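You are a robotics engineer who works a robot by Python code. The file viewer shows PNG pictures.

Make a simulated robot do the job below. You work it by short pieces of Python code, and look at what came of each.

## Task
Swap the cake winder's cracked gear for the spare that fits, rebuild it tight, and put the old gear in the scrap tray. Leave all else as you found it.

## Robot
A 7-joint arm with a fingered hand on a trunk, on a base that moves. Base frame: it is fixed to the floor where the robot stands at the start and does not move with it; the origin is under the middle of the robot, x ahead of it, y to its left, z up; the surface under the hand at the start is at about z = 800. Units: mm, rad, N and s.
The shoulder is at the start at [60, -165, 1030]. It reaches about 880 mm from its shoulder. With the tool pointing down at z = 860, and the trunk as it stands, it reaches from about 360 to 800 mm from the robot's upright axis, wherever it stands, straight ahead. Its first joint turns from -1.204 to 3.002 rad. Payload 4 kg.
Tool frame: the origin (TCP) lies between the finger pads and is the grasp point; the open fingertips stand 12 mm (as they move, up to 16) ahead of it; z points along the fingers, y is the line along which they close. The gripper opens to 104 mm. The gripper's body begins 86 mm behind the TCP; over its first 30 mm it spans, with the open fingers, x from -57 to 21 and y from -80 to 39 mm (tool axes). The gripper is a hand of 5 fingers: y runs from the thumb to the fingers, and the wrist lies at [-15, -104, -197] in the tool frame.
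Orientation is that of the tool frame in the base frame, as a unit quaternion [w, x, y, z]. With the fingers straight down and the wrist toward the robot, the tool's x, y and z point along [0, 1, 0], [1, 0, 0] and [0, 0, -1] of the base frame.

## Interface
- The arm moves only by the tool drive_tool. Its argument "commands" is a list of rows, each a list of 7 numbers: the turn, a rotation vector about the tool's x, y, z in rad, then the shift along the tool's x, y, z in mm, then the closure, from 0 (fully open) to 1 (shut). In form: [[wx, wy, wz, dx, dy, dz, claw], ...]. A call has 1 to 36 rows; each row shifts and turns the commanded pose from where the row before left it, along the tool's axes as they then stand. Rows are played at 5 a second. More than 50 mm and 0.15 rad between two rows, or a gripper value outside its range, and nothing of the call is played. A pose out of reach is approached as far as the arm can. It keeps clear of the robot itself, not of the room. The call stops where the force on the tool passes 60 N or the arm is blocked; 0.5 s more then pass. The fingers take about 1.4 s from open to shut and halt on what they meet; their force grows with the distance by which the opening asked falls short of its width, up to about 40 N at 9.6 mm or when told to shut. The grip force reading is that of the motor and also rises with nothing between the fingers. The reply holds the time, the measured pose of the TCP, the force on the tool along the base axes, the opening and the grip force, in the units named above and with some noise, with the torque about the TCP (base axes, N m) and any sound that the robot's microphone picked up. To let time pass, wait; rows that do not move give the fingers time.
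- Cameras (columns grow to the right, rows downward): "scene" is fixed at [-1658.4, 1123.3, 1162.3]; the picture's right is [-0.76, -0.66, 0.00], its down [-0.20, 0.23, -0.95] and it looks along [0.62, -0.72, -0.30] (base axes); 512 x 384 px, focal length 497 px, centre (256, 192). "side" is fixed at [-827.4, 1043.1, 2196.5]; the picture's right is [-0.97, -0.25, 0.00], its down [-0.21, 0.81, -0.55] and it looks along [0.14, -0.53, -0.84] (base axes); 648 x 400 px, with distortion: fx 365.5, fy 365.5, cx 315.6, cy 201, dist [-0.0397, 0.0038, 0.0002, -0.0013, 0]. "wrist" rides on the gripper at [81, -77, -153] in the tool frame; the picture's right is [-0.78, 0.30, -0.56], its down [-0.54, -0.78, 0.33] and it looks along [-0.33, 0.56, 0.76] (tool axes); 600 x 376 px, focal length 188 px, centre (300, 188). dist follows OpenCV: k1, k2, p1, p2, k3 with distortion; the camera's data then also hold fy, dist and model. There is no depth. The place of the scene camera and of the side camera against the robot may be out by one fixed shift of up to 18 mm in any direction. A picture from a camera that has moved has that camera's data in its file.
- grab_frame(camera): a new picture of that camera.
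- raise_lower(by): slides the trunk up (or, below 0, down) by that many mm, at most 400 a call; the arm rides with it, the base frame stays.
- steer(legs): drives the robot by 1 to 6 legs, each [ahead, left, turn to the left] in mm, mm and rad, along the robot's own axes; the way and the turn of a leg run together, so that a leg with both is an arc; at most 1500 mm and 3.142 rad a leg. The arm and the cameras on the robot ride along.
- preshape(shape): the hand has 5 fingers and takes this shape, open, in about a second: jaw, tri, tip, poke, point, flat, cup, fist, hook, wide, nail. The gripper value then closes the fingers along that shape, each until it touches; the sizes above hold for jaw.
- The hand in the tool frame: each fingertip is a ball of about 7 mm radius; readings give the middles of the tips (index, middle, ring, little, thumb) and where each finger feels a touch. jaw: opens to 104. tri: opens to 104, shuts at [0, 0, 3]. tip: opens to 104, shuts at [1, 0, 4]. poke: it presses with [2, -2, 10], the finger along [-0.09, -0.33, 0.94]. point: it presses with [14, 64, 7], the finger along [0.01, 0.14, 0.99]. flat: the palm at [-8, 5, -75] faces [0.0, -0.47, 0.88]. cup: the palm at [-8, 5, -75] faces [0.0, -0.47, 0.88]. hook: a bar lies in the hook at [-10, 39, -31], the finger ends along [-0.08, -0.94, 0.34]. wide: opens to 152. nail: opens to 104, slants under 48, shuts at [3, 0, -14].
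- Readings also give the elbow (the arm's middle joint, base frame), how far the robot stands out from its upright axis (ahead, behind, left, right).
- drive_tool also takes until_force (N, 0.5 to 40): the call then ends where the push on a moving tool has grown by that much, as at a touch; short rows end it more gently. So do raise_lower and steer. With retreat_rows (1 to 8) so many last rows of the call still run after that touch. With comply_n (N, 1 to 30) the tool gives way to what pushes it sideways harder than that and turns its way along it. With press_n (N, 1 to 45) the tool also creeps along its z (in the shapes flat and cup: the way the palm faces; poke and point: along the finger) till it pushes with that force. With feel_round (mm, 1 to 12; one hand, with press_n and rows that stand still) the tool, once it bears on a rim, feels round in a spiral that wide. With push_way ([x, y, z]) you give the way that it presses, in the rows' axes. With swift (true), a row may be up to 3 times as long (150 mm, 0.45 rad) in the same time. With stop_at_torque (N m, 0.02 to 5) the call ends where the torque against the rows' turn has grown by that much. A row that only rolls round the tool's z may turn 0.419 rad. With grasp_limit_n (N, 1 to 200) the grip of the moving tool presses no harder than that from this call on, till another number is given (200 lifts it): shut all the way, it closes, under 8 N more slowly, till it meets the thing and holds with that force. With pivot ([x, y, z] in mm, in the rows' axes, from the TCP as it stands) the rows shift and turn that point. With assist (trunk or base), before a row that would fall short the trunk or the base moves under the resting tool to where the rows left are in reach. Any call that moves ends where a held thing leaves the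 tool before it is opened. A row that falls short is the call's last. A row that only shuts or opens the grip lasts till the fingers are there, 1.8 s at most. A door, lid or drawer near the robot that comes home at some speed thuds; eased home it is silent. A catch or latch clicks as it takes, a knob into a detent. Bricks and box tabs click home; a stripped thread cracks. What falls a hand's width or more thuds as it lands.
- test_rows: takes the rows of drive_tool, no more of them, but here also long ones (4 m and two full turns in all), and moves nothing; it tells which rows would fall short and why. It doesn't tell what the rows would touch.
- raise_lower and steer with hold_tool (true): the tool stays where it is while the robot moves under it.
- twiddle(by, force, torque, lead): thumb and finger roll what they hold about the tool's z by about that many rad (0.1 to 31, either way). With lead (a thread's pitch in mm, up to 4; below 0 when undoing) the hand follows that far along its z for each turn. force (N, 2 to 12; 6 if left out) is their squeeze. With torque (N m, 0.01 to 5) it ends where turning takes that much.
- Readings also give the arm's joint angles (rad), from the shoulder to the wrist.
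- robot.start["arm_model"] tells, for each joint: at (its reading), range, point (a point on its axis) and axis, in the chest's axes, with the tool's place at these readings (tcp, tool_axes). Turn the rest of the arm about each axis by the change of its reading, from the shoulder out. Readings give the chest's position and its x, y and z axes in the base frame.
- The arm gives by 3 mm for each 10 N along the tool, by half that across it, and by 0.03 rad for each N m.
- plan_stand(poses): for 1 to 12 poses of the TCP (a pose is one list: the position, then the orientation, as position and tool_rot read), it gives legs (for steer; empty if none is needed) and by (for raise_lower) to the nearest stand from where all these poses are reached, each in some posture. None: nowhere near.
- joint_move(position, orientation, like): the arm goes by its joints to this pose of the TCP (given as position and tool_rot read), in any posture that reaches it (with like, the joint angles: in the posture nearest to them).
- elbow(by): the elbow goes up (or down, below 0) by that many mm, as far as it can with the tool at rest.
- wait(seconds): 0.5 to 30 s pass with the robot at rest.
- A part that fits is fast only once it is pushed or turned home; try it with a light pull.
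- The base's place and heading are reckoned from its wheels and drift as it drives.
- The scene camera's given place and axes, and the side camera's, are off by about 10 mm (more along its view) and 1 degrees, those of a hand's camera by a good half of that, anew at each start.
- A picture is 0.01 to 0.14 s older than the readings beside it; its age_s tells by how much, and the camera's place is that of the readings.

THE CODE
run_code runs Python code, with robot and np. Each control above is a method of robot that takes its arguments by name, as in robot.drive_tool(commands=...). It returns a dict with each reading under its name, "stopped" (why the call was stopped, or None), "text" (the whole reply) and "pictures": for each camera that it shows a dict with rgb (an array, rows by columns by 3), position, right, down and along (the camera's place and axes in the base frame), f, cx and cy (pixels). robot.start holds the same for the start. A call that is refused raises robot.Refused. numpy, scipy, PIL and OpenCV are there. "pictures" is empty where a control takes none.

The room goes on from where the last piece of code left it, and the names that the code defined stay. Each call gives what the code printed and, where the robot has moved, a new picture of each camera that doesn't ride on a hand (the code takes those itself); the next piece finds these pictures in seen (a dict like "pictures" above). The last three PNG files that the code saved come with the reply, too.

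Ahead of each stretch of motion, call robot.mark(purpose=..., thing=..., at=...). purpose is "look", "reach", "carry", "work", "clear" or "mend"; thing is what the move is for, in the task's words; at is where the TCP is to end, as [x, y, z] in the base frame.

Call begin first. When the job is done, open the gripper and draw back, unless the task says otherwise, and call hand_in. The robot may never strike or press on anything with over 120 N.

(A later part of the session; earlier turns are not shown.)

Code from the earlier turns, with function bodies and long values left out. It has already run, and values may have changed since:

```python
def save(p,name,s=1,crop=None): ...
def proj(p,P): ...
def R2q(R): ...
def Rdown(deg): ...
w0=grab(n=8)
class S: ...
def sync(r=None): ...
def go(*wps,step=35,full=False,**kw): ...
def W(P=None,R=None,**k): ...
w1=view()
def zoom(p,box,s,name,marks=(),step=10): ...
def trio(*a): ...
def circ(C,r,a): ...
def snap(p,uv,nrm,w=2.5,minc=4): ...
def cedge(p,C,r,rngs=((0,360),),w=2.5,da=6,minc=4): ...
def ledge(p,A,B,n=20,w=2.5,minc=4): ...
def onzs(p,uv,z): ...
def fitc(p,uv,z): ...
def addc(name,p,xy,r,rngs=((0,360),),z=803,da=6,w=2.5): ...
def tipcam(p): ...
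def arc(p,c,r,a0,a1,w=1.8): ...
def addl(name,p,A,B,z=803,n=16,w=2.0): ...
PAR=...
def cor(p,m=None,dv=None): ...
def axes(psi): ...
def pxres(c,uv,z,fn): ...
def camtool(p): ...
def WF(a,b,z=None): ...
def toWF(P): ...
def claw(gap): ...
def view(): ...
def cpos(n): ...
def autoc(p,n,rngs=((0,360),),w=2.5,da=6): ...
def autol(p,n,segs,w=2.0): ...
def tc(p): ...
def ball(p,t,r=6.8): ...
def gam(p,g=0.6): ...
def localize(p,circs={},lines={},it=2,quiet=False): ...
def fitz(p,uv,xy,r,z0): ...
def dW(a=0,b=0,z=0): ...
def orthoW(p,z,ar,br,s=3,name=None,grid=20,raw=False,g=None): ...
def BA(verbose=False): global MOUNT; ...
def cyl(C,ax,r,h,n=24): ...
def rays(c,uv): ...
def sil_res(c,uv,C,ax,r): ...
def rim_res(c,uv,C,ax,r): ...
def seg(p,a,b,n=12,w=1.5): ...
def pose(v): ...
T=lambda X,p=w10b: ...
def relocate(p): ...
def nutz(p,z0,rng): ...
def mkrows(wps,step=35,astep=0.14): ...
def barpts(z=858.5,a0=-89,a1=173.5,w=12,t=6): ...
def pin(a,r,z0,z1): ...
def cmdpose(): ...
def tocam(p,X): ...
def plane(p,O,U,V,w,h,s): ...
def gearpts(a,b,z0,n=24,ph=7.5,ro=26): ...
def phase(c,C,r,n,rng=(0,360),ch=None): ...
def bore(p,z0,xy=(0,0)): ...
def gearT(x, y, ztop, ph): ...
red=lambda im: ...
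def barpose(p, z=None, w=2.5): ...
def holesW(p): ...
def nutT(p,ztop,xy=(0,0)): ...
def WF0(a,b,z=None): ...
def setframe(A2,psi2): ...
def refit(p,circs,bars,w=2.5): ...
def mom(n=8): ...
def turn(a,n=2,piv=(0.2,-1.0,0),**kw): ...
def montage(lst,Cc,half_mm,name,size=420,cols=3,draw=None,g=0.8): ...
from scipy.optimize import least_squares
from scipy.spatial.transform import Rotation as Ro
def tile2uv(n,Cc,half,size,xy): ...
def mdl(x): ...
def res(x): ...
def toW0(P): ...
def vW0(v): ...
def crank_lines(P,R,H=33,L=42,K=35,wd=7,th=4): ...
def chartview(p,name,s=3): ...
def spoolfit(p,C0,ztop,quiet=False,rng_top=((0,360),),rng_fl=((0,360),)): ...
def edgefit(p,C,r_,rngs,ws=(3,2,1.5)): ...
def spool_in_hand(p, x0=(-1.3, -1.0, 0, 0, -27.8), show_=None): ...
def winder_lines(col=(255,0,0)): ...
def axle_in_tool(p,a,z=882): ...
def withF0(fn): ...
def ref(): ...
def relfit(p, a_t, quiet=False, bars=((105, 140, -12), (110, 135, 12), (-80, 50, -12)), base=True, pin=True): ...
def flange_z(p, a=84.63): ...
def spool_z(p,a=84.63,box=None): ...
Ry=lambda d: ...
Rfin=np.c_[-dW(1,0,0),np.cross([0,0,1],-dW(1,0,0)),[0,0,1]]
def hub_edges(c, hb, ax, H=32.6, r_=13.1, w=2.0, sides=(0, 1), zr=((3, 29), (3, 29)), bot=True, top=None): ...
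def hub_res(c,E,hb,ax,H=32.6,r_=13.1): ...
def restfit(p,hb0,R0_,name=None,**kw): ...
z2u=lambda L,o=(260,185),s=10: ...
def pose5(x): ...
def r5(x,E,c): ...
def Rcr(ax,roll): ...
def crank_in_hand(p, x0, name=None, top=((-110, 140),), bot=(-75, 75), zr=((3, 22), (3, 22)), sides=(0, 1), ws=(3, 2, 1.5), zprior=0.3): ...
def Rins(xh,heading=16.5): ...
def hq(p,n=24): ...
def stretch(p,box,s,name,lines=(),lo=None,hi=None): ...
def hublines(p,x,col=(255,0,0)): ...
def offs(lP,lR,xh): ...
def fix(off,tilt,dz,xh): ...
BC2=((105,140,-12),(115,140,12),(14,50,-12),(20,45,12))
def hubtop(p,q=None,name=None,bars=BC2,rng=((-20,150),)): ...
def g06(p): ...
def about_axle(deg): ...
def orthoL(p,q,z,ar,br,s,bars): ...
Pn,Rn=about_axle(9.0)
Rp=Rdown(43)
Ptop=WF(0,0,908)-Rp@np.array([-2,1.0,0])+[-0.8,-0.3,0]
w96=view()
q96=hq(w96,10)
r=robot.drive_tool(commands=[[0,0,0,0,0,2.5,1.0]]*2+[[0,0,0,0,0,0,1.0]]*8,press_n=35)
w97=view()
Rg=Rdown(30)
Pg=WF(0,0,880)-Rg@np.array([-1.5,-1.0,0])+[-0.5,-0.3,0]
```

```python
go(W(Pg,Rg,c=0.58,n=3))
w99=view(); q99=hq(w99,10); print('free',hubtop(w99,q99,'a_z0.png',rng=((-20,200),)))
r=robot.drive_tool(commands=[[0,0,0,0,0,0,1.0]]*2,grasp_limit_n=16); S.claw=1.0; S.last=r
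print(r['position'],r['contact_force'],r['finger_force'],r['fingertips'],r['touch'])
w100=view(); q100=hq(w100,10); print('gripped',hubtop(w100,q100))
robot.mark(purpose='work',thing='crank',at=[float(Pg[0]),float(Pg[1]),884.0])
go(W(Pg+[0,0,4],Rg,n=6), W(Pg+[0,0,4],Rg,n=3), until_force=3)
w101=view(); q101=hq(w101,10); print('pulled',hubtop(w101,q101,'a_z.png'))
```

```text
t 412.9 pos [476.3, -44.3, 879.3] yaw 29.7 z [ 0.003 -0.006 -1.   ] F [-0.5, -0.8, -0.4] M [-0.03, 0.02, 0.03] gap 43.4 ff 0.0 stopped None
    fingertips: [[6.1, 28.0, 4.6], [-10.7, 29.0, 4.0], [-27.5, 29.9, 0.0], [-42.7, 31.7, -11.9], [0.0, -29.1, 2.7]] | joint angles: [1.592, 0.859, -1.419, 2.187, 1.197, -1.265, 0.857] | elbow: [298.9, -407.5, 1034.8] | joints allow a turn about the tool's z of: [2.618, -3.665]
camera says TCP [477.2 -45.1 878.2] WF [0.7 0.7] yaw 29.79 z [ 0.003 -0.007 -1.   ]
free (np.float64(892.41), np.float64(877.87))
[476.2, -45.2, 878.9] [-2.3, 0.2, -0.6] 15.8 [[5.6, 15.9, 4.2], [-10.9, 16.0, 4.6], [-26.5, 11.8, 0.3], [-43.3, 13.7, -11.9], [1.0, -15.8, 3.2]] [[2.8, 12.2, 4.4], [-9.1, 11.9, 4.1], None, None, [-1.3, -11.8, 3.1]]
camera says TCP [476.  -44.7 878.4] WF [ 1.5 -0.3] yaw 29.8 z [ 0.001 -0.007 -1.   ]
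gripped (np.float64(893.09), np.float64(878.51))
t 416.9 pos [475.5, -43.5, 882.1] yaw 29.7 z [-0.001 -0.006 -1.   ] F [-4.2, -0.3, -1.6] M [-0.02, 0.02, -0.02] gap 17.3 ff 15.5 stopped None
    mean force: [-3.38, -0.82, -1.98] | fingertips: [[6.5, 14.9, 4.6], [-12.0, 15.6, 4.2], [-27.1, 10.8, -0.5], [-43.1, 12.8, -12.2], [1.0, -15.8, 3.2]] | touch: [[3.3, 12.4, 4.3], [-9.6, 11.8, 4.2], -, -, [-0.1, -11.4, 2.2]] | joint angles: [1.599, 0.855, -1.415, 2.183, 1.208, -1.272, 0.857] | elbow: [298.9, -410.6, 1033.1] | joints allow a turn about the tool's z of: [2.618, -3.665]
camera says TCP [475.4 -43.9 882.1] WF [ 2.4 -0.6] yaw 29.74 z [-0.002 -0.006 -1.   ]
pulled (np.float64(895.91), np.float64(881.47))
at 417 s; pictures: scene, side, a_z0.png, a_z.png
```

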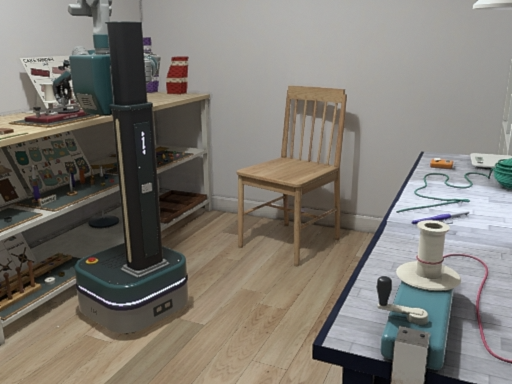

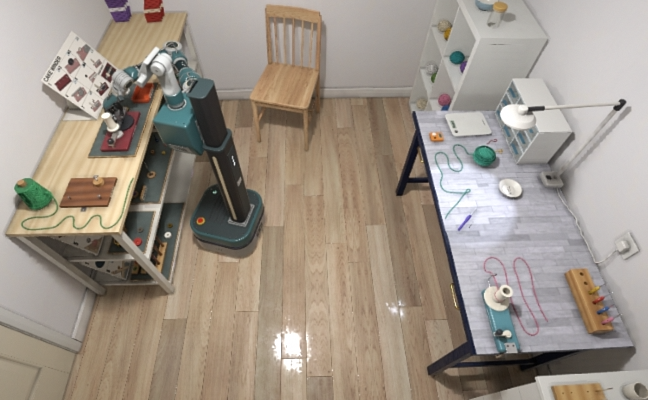

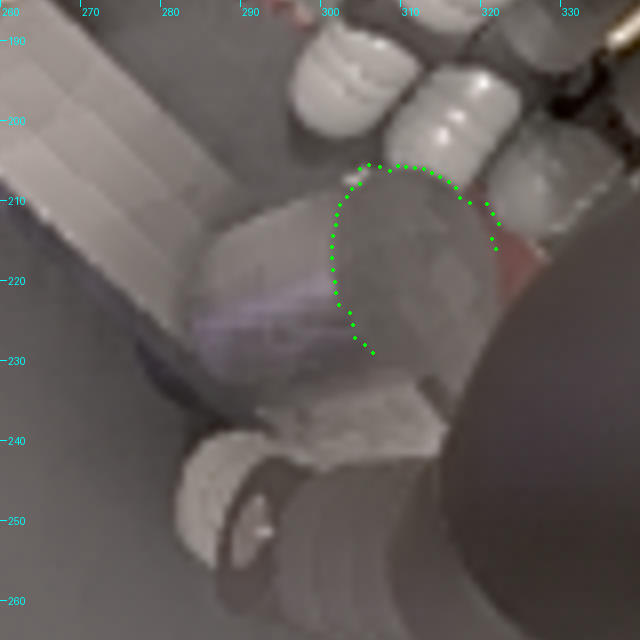

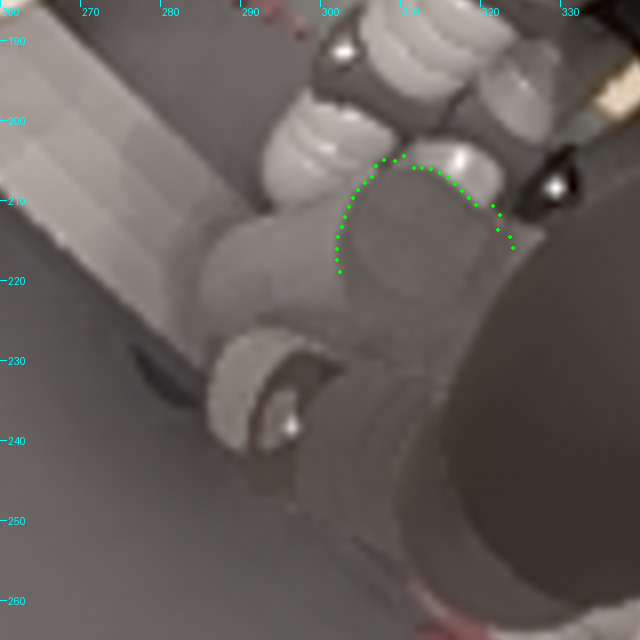

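```python
def heading_of(p,uv_top):
    c=cor(p)
    f=lambda x:np.array(proj(c,WF(-37.6*np.cos(x[0]),-37.6*np.sin(x[0]),x[1]))).ravel()-uv_top
    o=least_squares(f,[0.1,922]); return np.degrees(o.x[0]).round(1),o.x[1].round(1)
print('now (toward the robot +)',heading_of(w97,tile2uv(w97,WF(0,0,890),70,650,(520,491))))
dr=[]
Rh=lambda d:Ro.from_rotvec([0,0,np.radians(d)]).as_matrix()@Rfin
montage([w97,w99],WF(-10,0,890),60,'a_m.png',cols=2,size=650,draw=crank_lines(WF(0,0,859),Rh(12),32.6,37.6,32))
withF0(lambda:montage([w0,w1],WF(-10,0,890),60,'a_m2.png',cols=2,size=650,draw=crank_lines(WF(0,0,859),Rfin,32.6,37.6,32)))
```

```text
now (toward the robot +) (np.float64(26.5), np.float64(933.3))
at 417 s; pictures: a_m.png, a_m2.png
```

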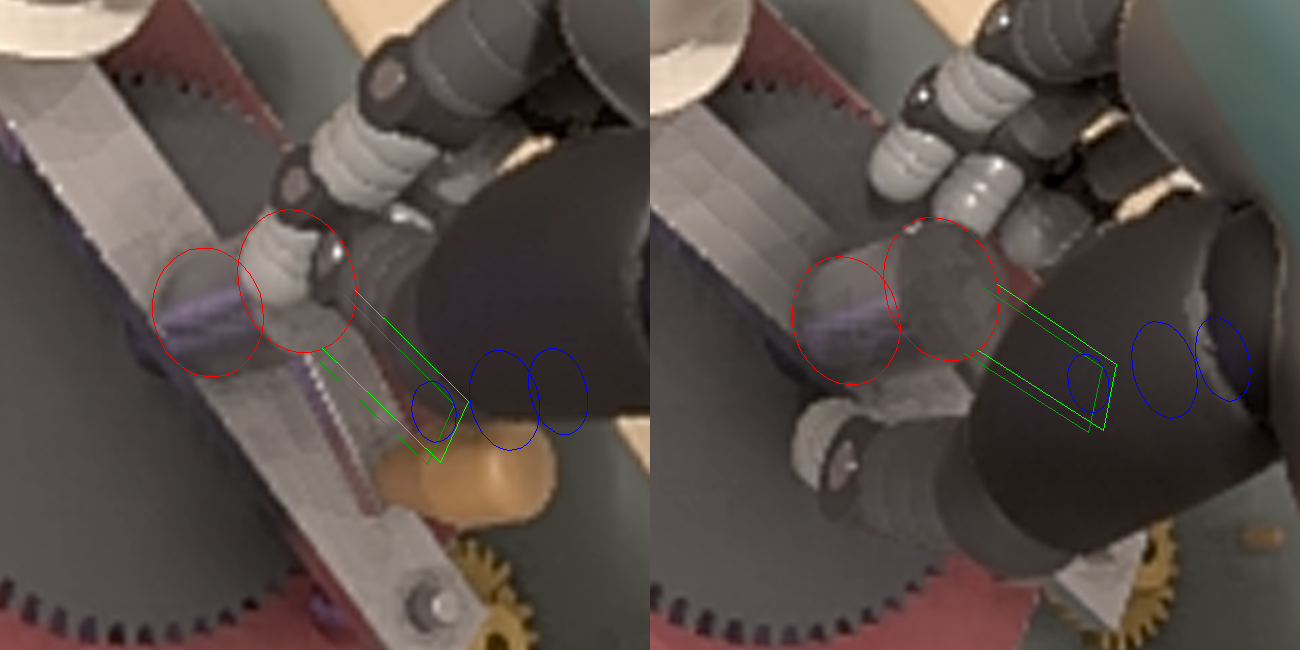

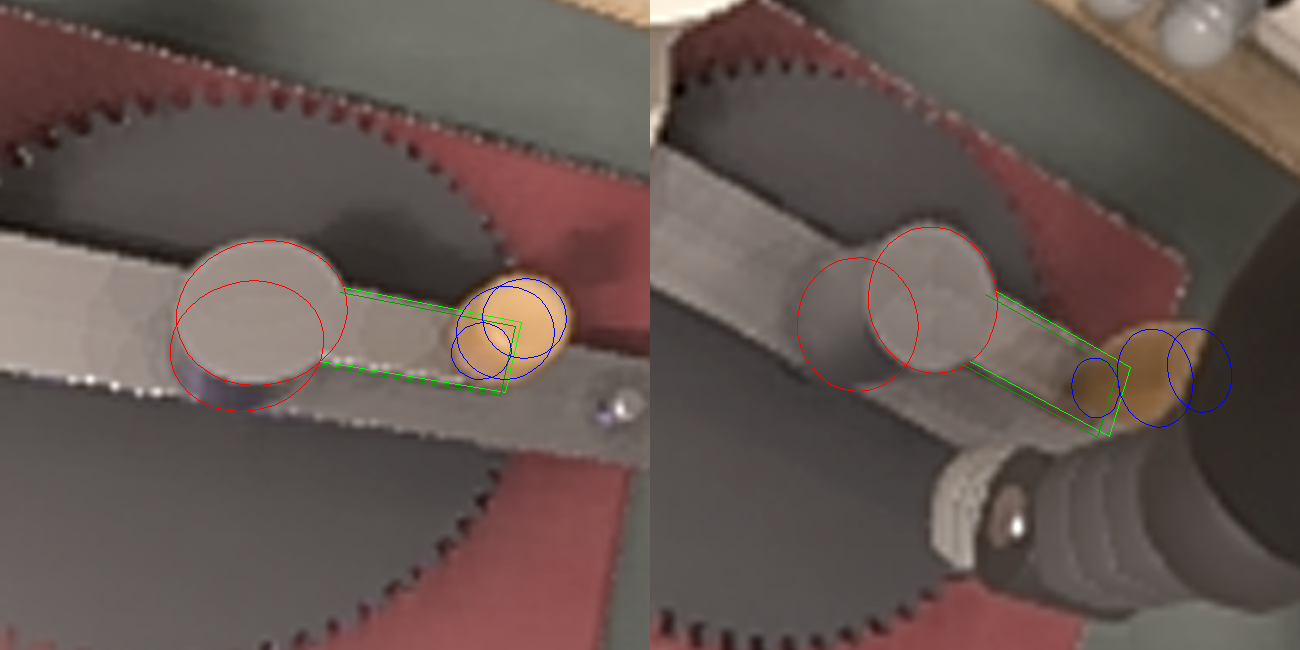

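```python
montage([w97,w99,q101],WF(-10,0,890),60,'a_m.png',cols=3,size=500,draw=crank_lines(WF(0,0,859),Rh(-16),32.6,37.6,32))
```

```text
at 417 s; pictures: a_m.png
```

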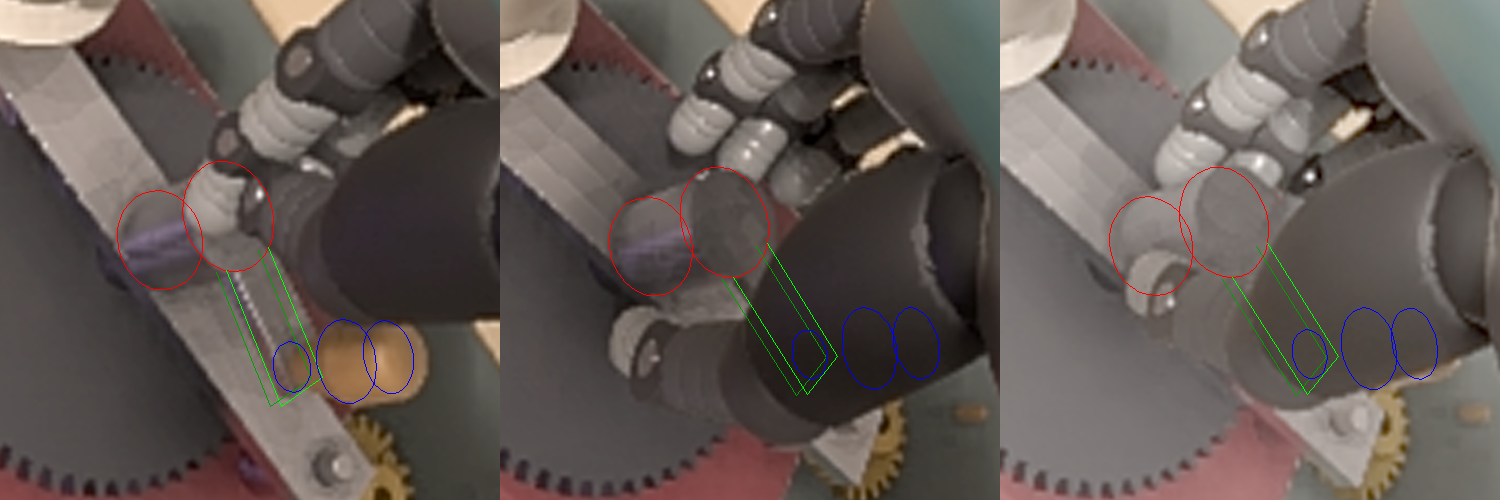

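```python
robot.mark(purpose='carry',thing='crank',at=[float(Pg[0]),float(Pg[1]),878.0])
Q=Ro.from_rotvec([0,0,np.radians(14)]).as_matrix(); A=S.P+S.R@np.array([-1.5,-0.5,0]); Pn=A+Q@(S.P-A)+[-1.0,0,0]; Rn=Q@S.R
go(W(np.r_[Pn[:2],877.0],Rn,n=3))
robot.mark(purpose='clear',thing='crank',at=WF(-10,0,945).tolist())
go(W(S.P,S.R,c=0.54,n=1))
w102=view(); q102=hq(w102,10); print('free',hubtop(w102,q102,rng=((-20,200),)))
montage([q102],WF(-10,0,890),60,'a_m.png',cols=1,size=700,draw=crank_lines(WF(0,0,859),Rh(0),32.6,37.6,32))
save(w102,'a_w.png',2)
```

```text
t 418.1 pos [473.7, -44.7, 878.4] yaw 44.1 z [ 0.004  0.    -1.   ] F [-4.4, -1.0, 3.3] M [-0.03, 0.01, -0.09] gap 16.4 ff 16.4 stopped None
    fingertips: [[6.5, 14.9, 4.6], [-12.0, 15.6, 4.2], [-27.1, 10.8, -0.5], [-43.1, 12.8, -12.2], [-0.3, -15.5, 3.1]] | touch: [[1.8, 10.9, 4.0], [-10.0, 12.6, 3.8], -, -, [-1.8, -11.9, 3.1]] | joint angles: [1.583, 0.895, -1.414, 2.135, 1.354, -1.14, 0.525] | elbow: [287.7, -415.6, 1031.2] | joints allow a turn about the tool's z of: [2.967, -3.316]
t 420.4 pos [473.9, -44.5, 878.6] yaw 44.1 z [ 0.003  0.003 -1.   ] F [0.5, 0.2, -0.9] M [-0.02, 0.01, 0.0] gap 48.0 ff 0.1 stopped None
    mean force: [-0.84, -0.01, 0.56] | fingertips: [[6.0, 31.0, 4.8], [-10.4, 30.9, 4.3], [-26.6, 31.0, 0.2], [-43.0, 33.5, -11.9], [0.1, -31.4, 2.9]] | joint angles: [1.585, 0.897, -1.412, 2.138, 1.356, -1.14, 0.525] | elbow: [287.7, -415.6, 1031.2] | joints allow a turn about the tool's z of: [2.967, -3.316]
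camera says TCP [476.6 -42.5 878.9] WF [3.4 0.9] yaw 44.03 z [ 0.002 -0.    -1.   ]
free (np.float64(893.11), np.float64(878.33))
at 420 s; pictures: scene, side, a_m.png, a_w.png
```

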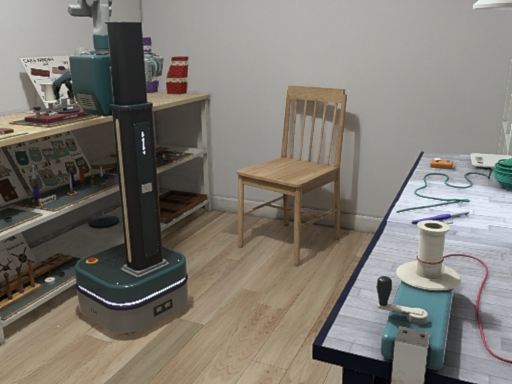

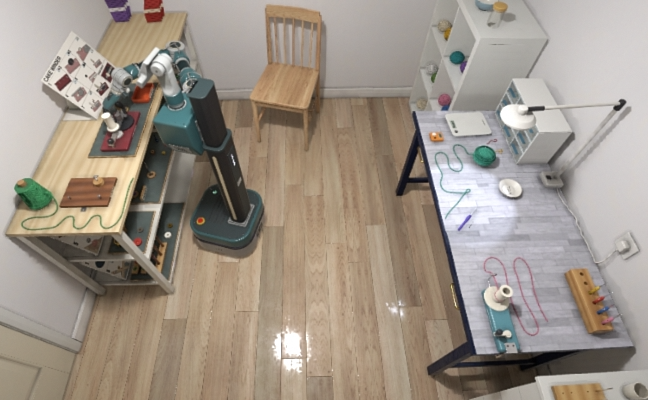

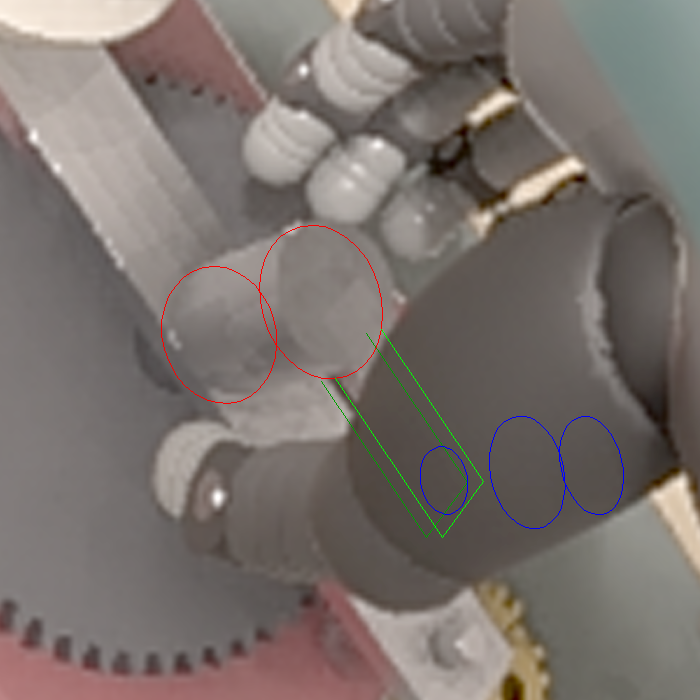

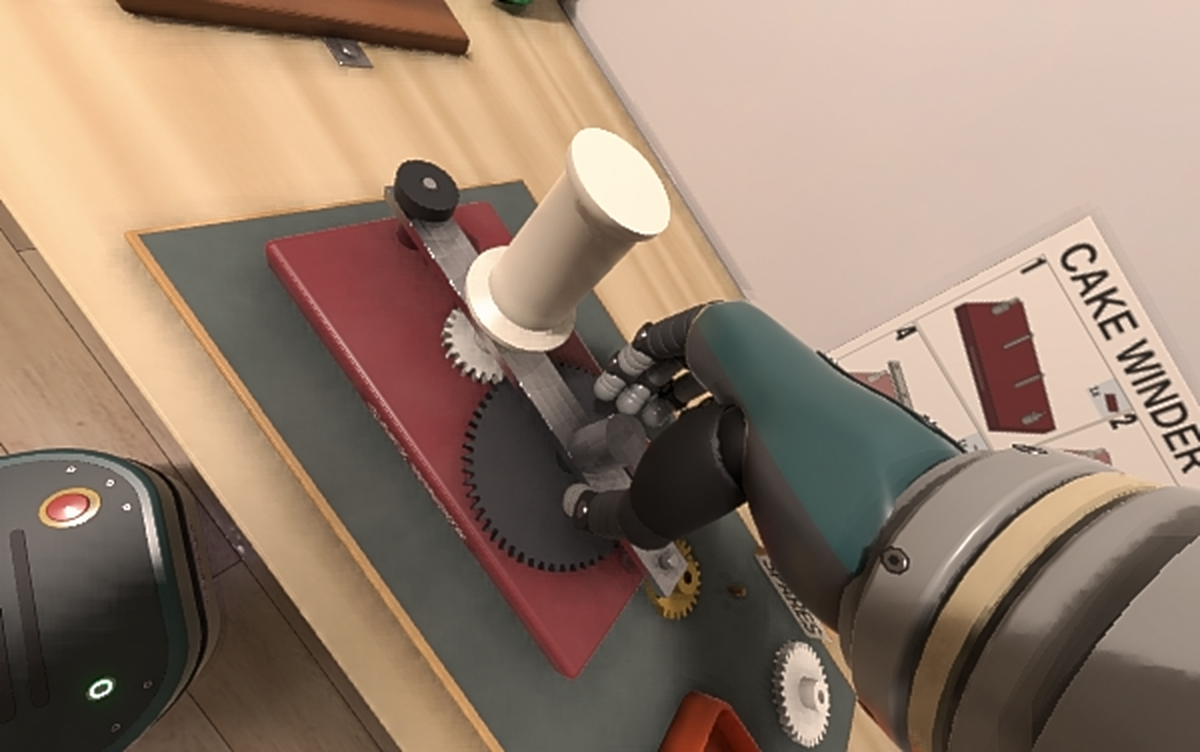

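```python
print(w1['tP'],toW0(w1['tP']))
Rw=Rdown(16.3)
go(W(WF(1.5,0,900),Rdown(34),c=0.54,n=2), W(WF(-1,0,922),Rdown(18),c=0.54,n=2))
w103=view(); q103=hq(w103,10)
print('now',hubtop(w103,q103,'a_z.png',rng=((-20,250),)),'orig',withF0(lambda:hubtop(w1,g06(w1),'a_z0.png',rng=((-20,250),))))
Pold=np.array([538.6,-155.1,829.5])
robot.mark(purpose='reach',thing='old gear',at=Pold.tolist())
go(W(WF(-15,2,944),Rw,c=0.56), W(WF(-85,18,944),Rw,c=0.58), W(Pold+dW(3,0,75),Rw,c=0.6), W(Pold+[0,0,36],Rw,c=0.62))
w104=view(); save(w104,'a_w.png',2)
```

```text
[477.9 -36.  944.3] [6.80985544e-01 2.86585324e+00 9.44300000e+02]
t 421.8 pos [477.5, -45.3, 921.8] yaw 17.8 z [ 0.001 -0.006 -1.   ] F [0.1, -0.3, 0.7] M [-0.02, 0.0, 0.02] gap 48.1 ff 0.0 stopped None
    fingertips: [[6.0, 31.0, 4.8], [-10.4, 30.9, 4.3], [-26.6, 31.0, 0.2], [-43.0, 33.5, -11.9], [0.1, -31.4, 2.9]] | joint angles: [1.703, 0.799, -1.391, 2.178, 1.232, -1.44, 1.08] | elbow: [305.7, -394.9, 1059.1] | joints allow a turn about the tool's z of: [2.618, -3.665]
camera says TCP [477.5 -45.6 921.4] WF [0.2 0.9] yaw 17.87 z [ 0.002 -0.005 -1.   ]
now (np.float64(892.84), np.float64(921.23)) orig (np.float64(891.56), np.float64(944.29))
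t 423.8 pos [537.2, -153.5, 866.1] yaw 16.4 z [ 0.002  0.003 -1.   ] F [0.7, -0.8, 0.1] M [0.0, -0.02, 0.0] gap 40.6 ff 0.1 stopped None
    fingertips: [[5.7, 26.3, 4.7], [-11.3, 27.4, 3.9], [-27.2, 27.8, -0.1], [-42.3, 29.6, -11.2], [0.6, -27.8, 2.8]] | joint angles: [1.538, 1.044, -1.419, 2.033, 1.176, -1.203, 0.759] | elbow: [247.6, -448.9, 1026.0] | joints allow a turn about the tool's z of: [2.443, -3.316]
camera says TCP [ 539.  -153.7  863.8] WF [-121.    29.1] yaw 16.31 z [ 0.    -0.001 -1.   ]
at 424 s; pictures: scene, side, a_z.png, a_z0.png, a_w.png
```

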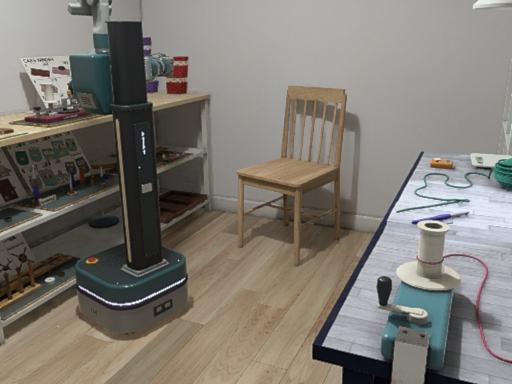

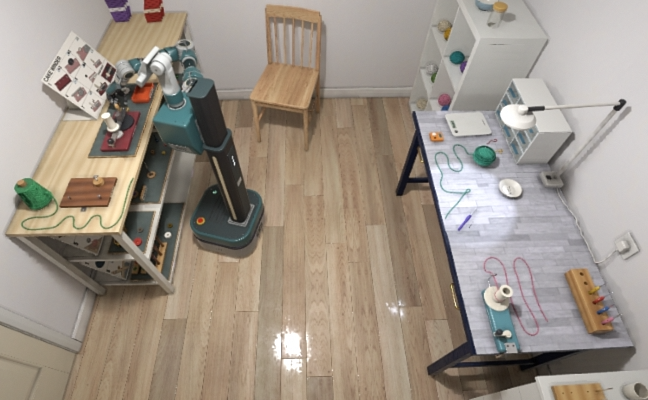

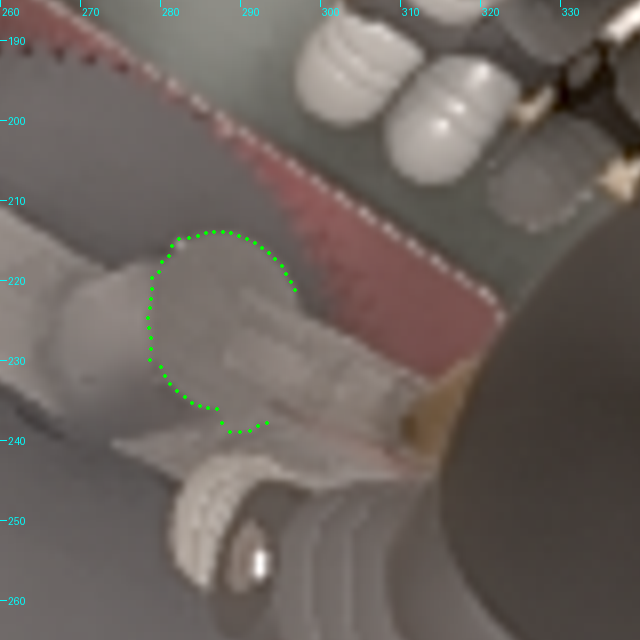

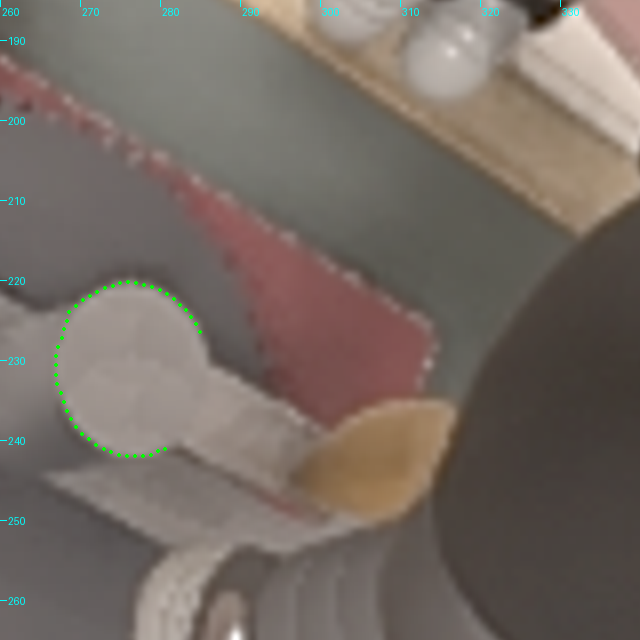

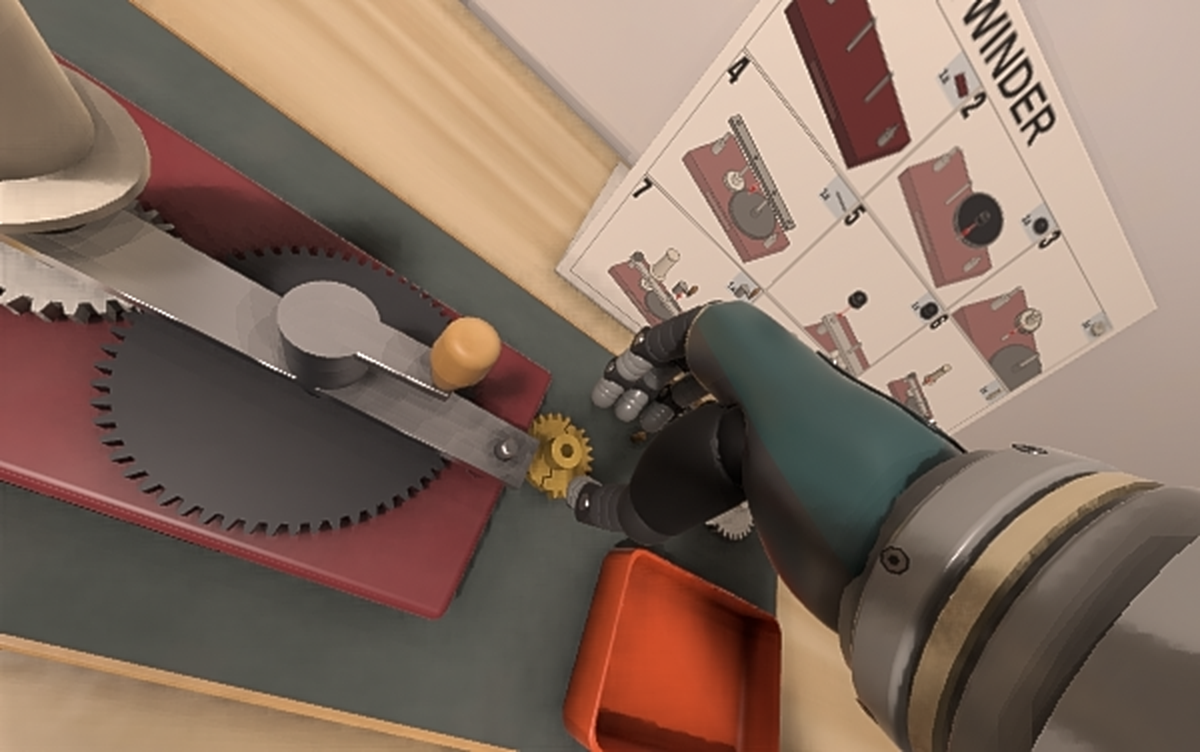

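```python
q104=hq(w104,12)
stretch(q104,(110,120,270,230),7,'a_z0.png',lines=[(np.array([WF(13.1*np.cos(u),13.1*np.sin(u),z) for u in np.linspace(0,6.28,30)]),(255,0,0)) for z in (858.7,891.5)])
c=cor(w104)
def topfit(p,q,C,r_,rng=((0,360),)):
    c=dict(cor(p)); c['rgb']=q['rgb']; C=np.array(C,float)
    for wd in (3,2,1.3):
        uv=np.array(cedge(c,C,r_,rngs=rng,w=wd,minc=2,da=10))
        C[:2]=least_squares(lambda x:rim_res(c,uv,np.r_[x,C[2]],np.array([0,0,1.]),r_),C[:2],loss='soft_l1',f_scale=.25).x
    return C,uv
G,uv=topfit(w104,q104,[538.4,-155.5,829.5],4.4)
print('gear bore',G,toW0(G),'in tool',w104['tR'].T@(G-w104['tP']))
t_=np.linspace(0,2*np.pi,30)
zoom(q104,(255,195,315,255),14,'a_z.png',marks=list(uv)+[np.array(proj(c,G+10*np.array([np.cos(u),np.sin(u),0]))).ravel() for u in t_])
```

```text
gear bore [ 537.46585543 -152.33747515  829.5       ] [-127.58709127   27.96166425  829.5       ] in tool [ 1.81448144 -1.03345184 34.26790449]
at 424 s; pictures: a_z0.png, a_z.png
```

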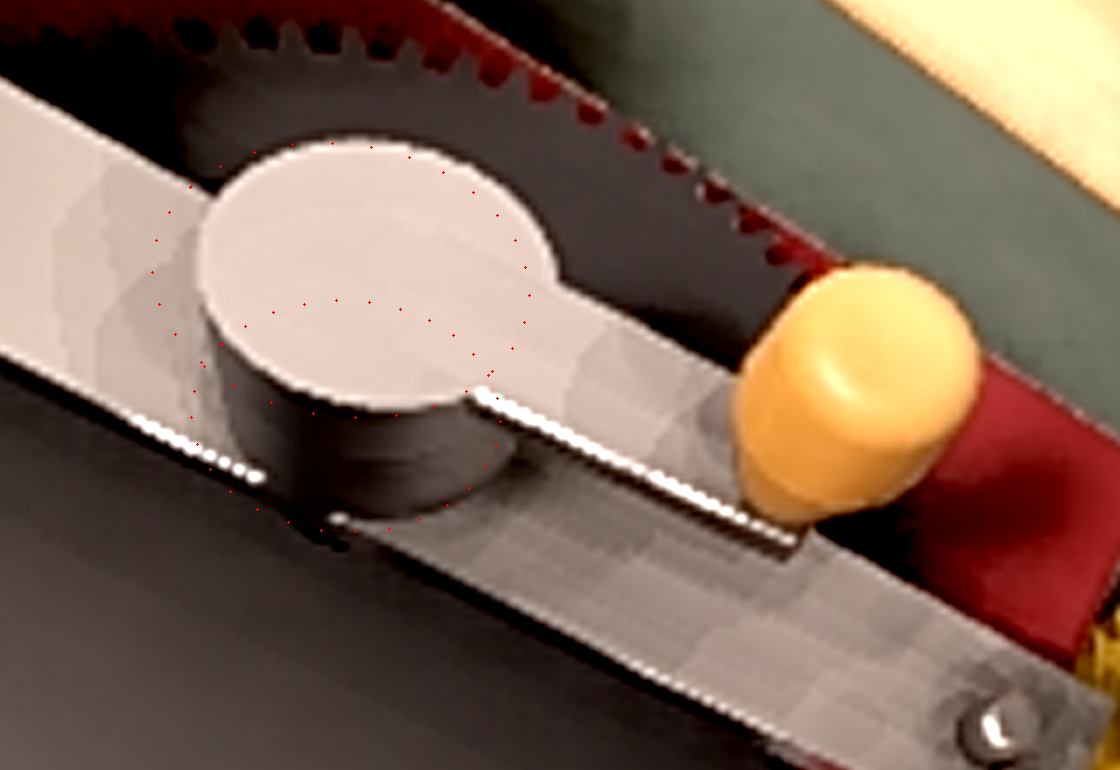

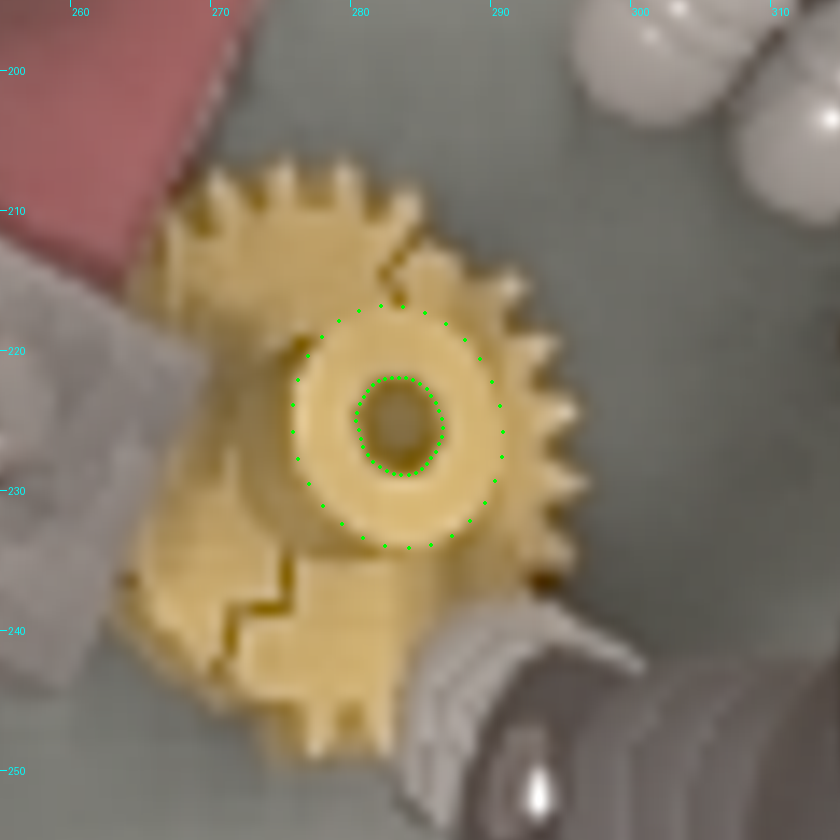

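```python
def campose(p,lines,circs=(),prior=(2.0,2.0),ws=(4,2.5,1.5),q=None):
    c0=dict(cor(p)); up=np.array([0,0,1.])
    if q is not None: c0['rgb']=q['rgb']
    def cam(x):
        c=dict(c0); R=Ro.from_rotvec(x[:3]*1e-3).as_matrix()
        for k in ('right','down','along'): c[k]=R@c0[k]
        c['position']=c0['position']+x[3:6]; return c
    x=np.zeros(6)
    for wd in ws:
        c=cam(x); O=[('l',A,B,np.array(ledge(c,A,B,n=14,w=wd))) for A,B in lines]+[('c',C,r_,np.array(cedge(c,C,r_,rngs=rg,w=wd,da=12))) for C,r_,rg in circs]
        def res(x,sep=False):
            c=cam(x); out=[]
            for k,A,B,uv in O:
                if len(uv)==0: out.append(np.zeros(0)); continue
                if k=='c': out.append(np.asarray(rim_res(c,uv,A,up,B)))
                else:
                    a=np.array(proj(c,A)).ravel(); b=np.array(proj(c,B)).ravel(); n=np.array([-(b-a)[1],(b-a)[0]]); n/=np.linalg.norm(n); out.append((uv-a)@n)
            return out if sep else np.r_[np.concatenate(out),x[:3]/prior[0],x[3:]/prior[1]]
        x=least_squares(res,x,loss='soft_l1',f_scale=0.4).x
    print('dv',x.round(1),[round(float(np.median(r_)),2) if len(r_) else None for r_ in res(x,True)])
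    return cam(x),O
for n,p in (('w102',w102),('w103',w103)):
    localize(p,{},{'mfar': ((130, 188),), 'mleft': ((-100, 0),(60,120)), 'mnear': ((-150, 150),)})
    a=toWF(p['lP']); lP,lR,c,O=relfit(p,0.0,bars=BC2,quiet=True); print(n,'winder moved by',(a-toWF(lP)).round(1),'yaw',np.degrees(Ro.from_matrix(p['lR']@lR.T).as_rotvec()[2]).round(2))
Ls=[(WF(a0,b,858.5),WF(a1,b,858.5)) for a0,a1,b in ((12,45,-12),(-80,-15,-12),(20,45,12),(-80,-58,12))]+[(WF(PAR['bright'],-65,PAR['bz']),WF(PAR['bright'],-25,PAR['bz']))]
c104,O=campose(w104,Ls,prior=(2,5))
save(w104,'a_w.png',1)
zoom(q104,(40,110,320,320),4,'a_z.png',marks=[u for o_ in O for u in o_[3]]+[np.array(proj(c104,WF(13.1*np.cos(u),13.1*np.sin(u),z))).ravel() for z in (858.7,891.5) for u in t_],step=20)
```

```text
dv [-0.5  0.8  3.   0.8  0.4 -0.2] med res 0.28 TCP WF [3.6 1.8] 878.7 reading WF [ 2.2 -2.2] 878.6
w102 winder moved by [-1.   3.8] yaw 0.14
dv [ 0.3  0.7  0.  -1.   0.7 -0. ] med res 0.14 TCP WF [1.2 0.1] 921.4 reading WF [0.5 1. ] 921.8
w103 winder moved by [-0.  -1.5] yaw -0.05
dv [ 0.2  0.1 -0.5 -1.3  0.8 -1. ] [0.0, 0.15, -0.02, 0.02, -0.07]
at 424 s; pictures: a_w.png, a_z.png
```

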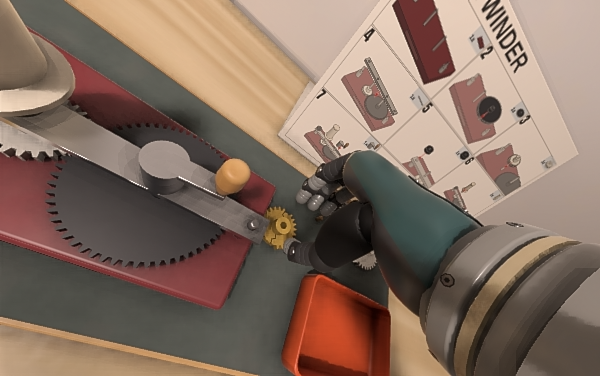

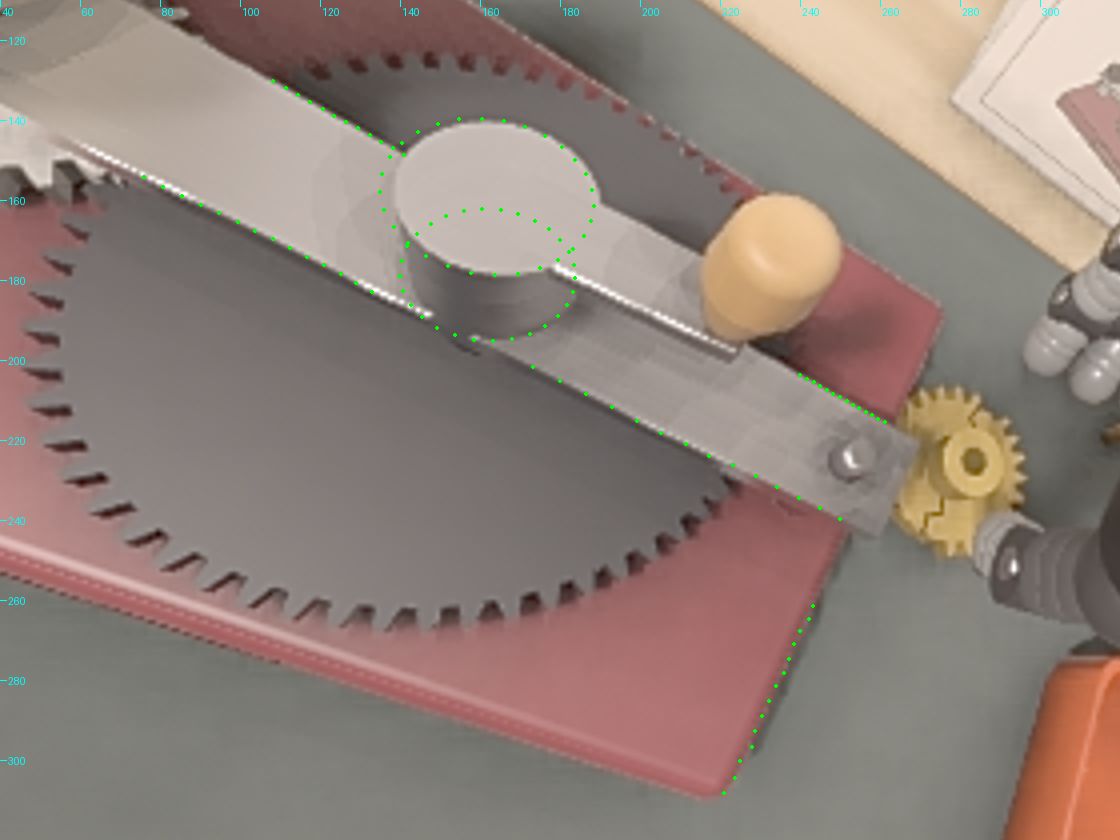

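```python
Pg=S.P+dW(2.3,0,0); Pg[2]=830.0
robot.mark(purpose='reach',thing='old gear',at=Pg.tolist())
go(W(Pg+[0,0,10],Rw,c=0.65), W(Pg,Rw,c=0.66,n=2), until_force=3)
w105=view()
G,uv=topfit(w105,g06(w105),[G[0],G[1],829.5],4.4); print('in tool',(w105['tR'].T@(G-w105['tP'])).round(1))
zoom(g06(w105),(265,185,335,255),11,'a_z.png',marks=list(uv))
```

```text
t 425.7 pos [537.0, -150.7, 828.1] yaw 16.4 z [ 0.002  0.003 -1.   ] F [1.1, -0.3, 0.1] M [-0.01, 0.03, 0.03] gap 36.2 ff 0.0 stopped None
    fingertips: [[6.1, 24.6, 4.2], [-11.2, 25.4, 4.4], [-26.9, 26.2, 1.3], [-43.3, 28.0, -11.9], [-0.1, -25.6, 2.9]] | joint angles: [1.464, 1.042, -1.445, 2.04, 1.089, -1.145, 0.792] | elbow: [247.4, -447.6, 1014.1] | joints allow a turn about the tool's z of: [2.618, -3.491]
camera says TCP [ 537.6 -151.7  828.2] WF [-118.6   28.4] yaw 16.38 z [-0.    -0.001 -1.   ]
in tool [-1.1 -1.2 -1.3]
at 426 s; pictures: scene, side, a_z.png
```

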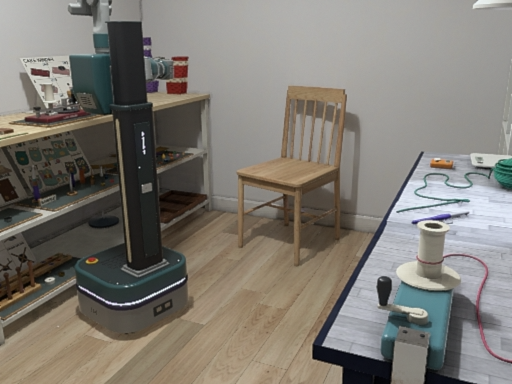

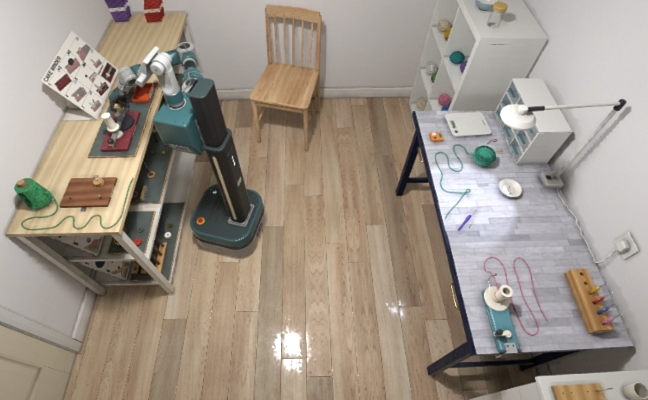

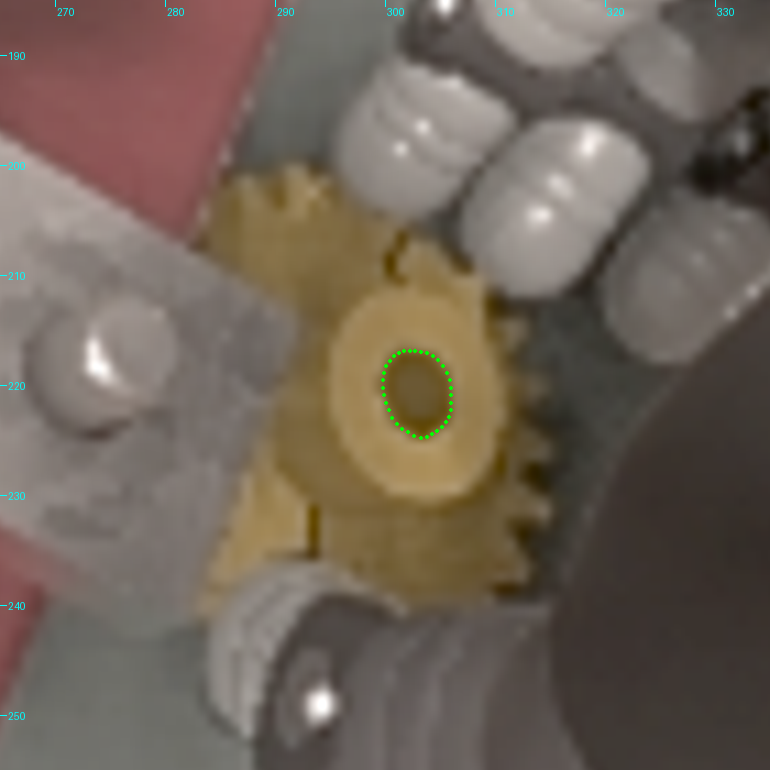

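```python
r=robot.drive_tool(commands=[[0,0,0,0,0,0,1.0]],grasp_limit_n=10); S.claw=1.0; S.last=r
print(r['position'],r['contact_force'],r['finger_force'],r['finger_gap'],r['fingertips'],r['touch'])
w106=view()
ok=r['touch'][4] is not None and (r['touch'][0] is not None or r['touch'][1] is not None) and r['finger_gap']>4
print(ok)
if ok:
    Pt=WF0(-246,-49,831)
    robot.mark(purpose='carry',thing='old gear',at=Pt.tolist())
    go(W(S.P+dW(-2,0,12),Rw), W(S.P+dW(-22,-10,42),Rw), W(Pt+dW(14,9,44),Rw), W(Pt+[0,0,30],Rw))
    w107=view(); save(w107,'a_w.png',2)
else:
    zoom(g06(w106),(265,185,335,255),11,'a_z.png')
```

```text
[536.8, -150.9, 829.5] [-0.4, -0.1, 0.9] 7.1 27.4 [[6.0, 17.6, 4.0], [-12.1, 21.7, 3.6], [-26.5, 15.3, 0.1], [-43.5, 16.3, -11.5], [-0.4, -24.0, 3.4]] [[4.3, 18.8, 12.6], None, None, None, [0.8, -26.9, 12.3]]
camera says TCP [ 537.5 -151.8  828.7] WF [-118.7   28.3] yaw 16.38 z [ 0.001 -0.001 -1.   ]
True
t 428.5 pos [496.6, -286.3, 862.7] yaw 16.5 z [ 0.003  0.    -1.   ] F [0.2, -0.8, -0.6] M [0.04, 0.0, -0.01] gap 20.0 ff 4.3 stopped None
    fingertips: [[6.0, 14.7, 3.3], [-10.8, 15.8, 2.6], [-26.6, 12.2, -0.2], [-42.6, 13.4, -11.4], [-0.2, -14.1, 1.9]] | touch: [[3.7, 9.3, 2.8], [-5.5, 11.5, 3.2], -, -, [0.3, -6.5, 2.1]] | joint angles: [1.457, 1.419, -1.344, 2.053, 1.37, -1.075, 0.393] | elbow: [129.7, -498.8, 1026.3] | joints allow a turn about the tool's z of: [2.618, -3.316]
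camera says TCP [ 497.5 -286.   860.5] WF [-236.   -48.2] yaw 16.47 z [ 0.002 -0.001 -1.   ]
at 429 s; pictures: scene, side, a_w.png
```

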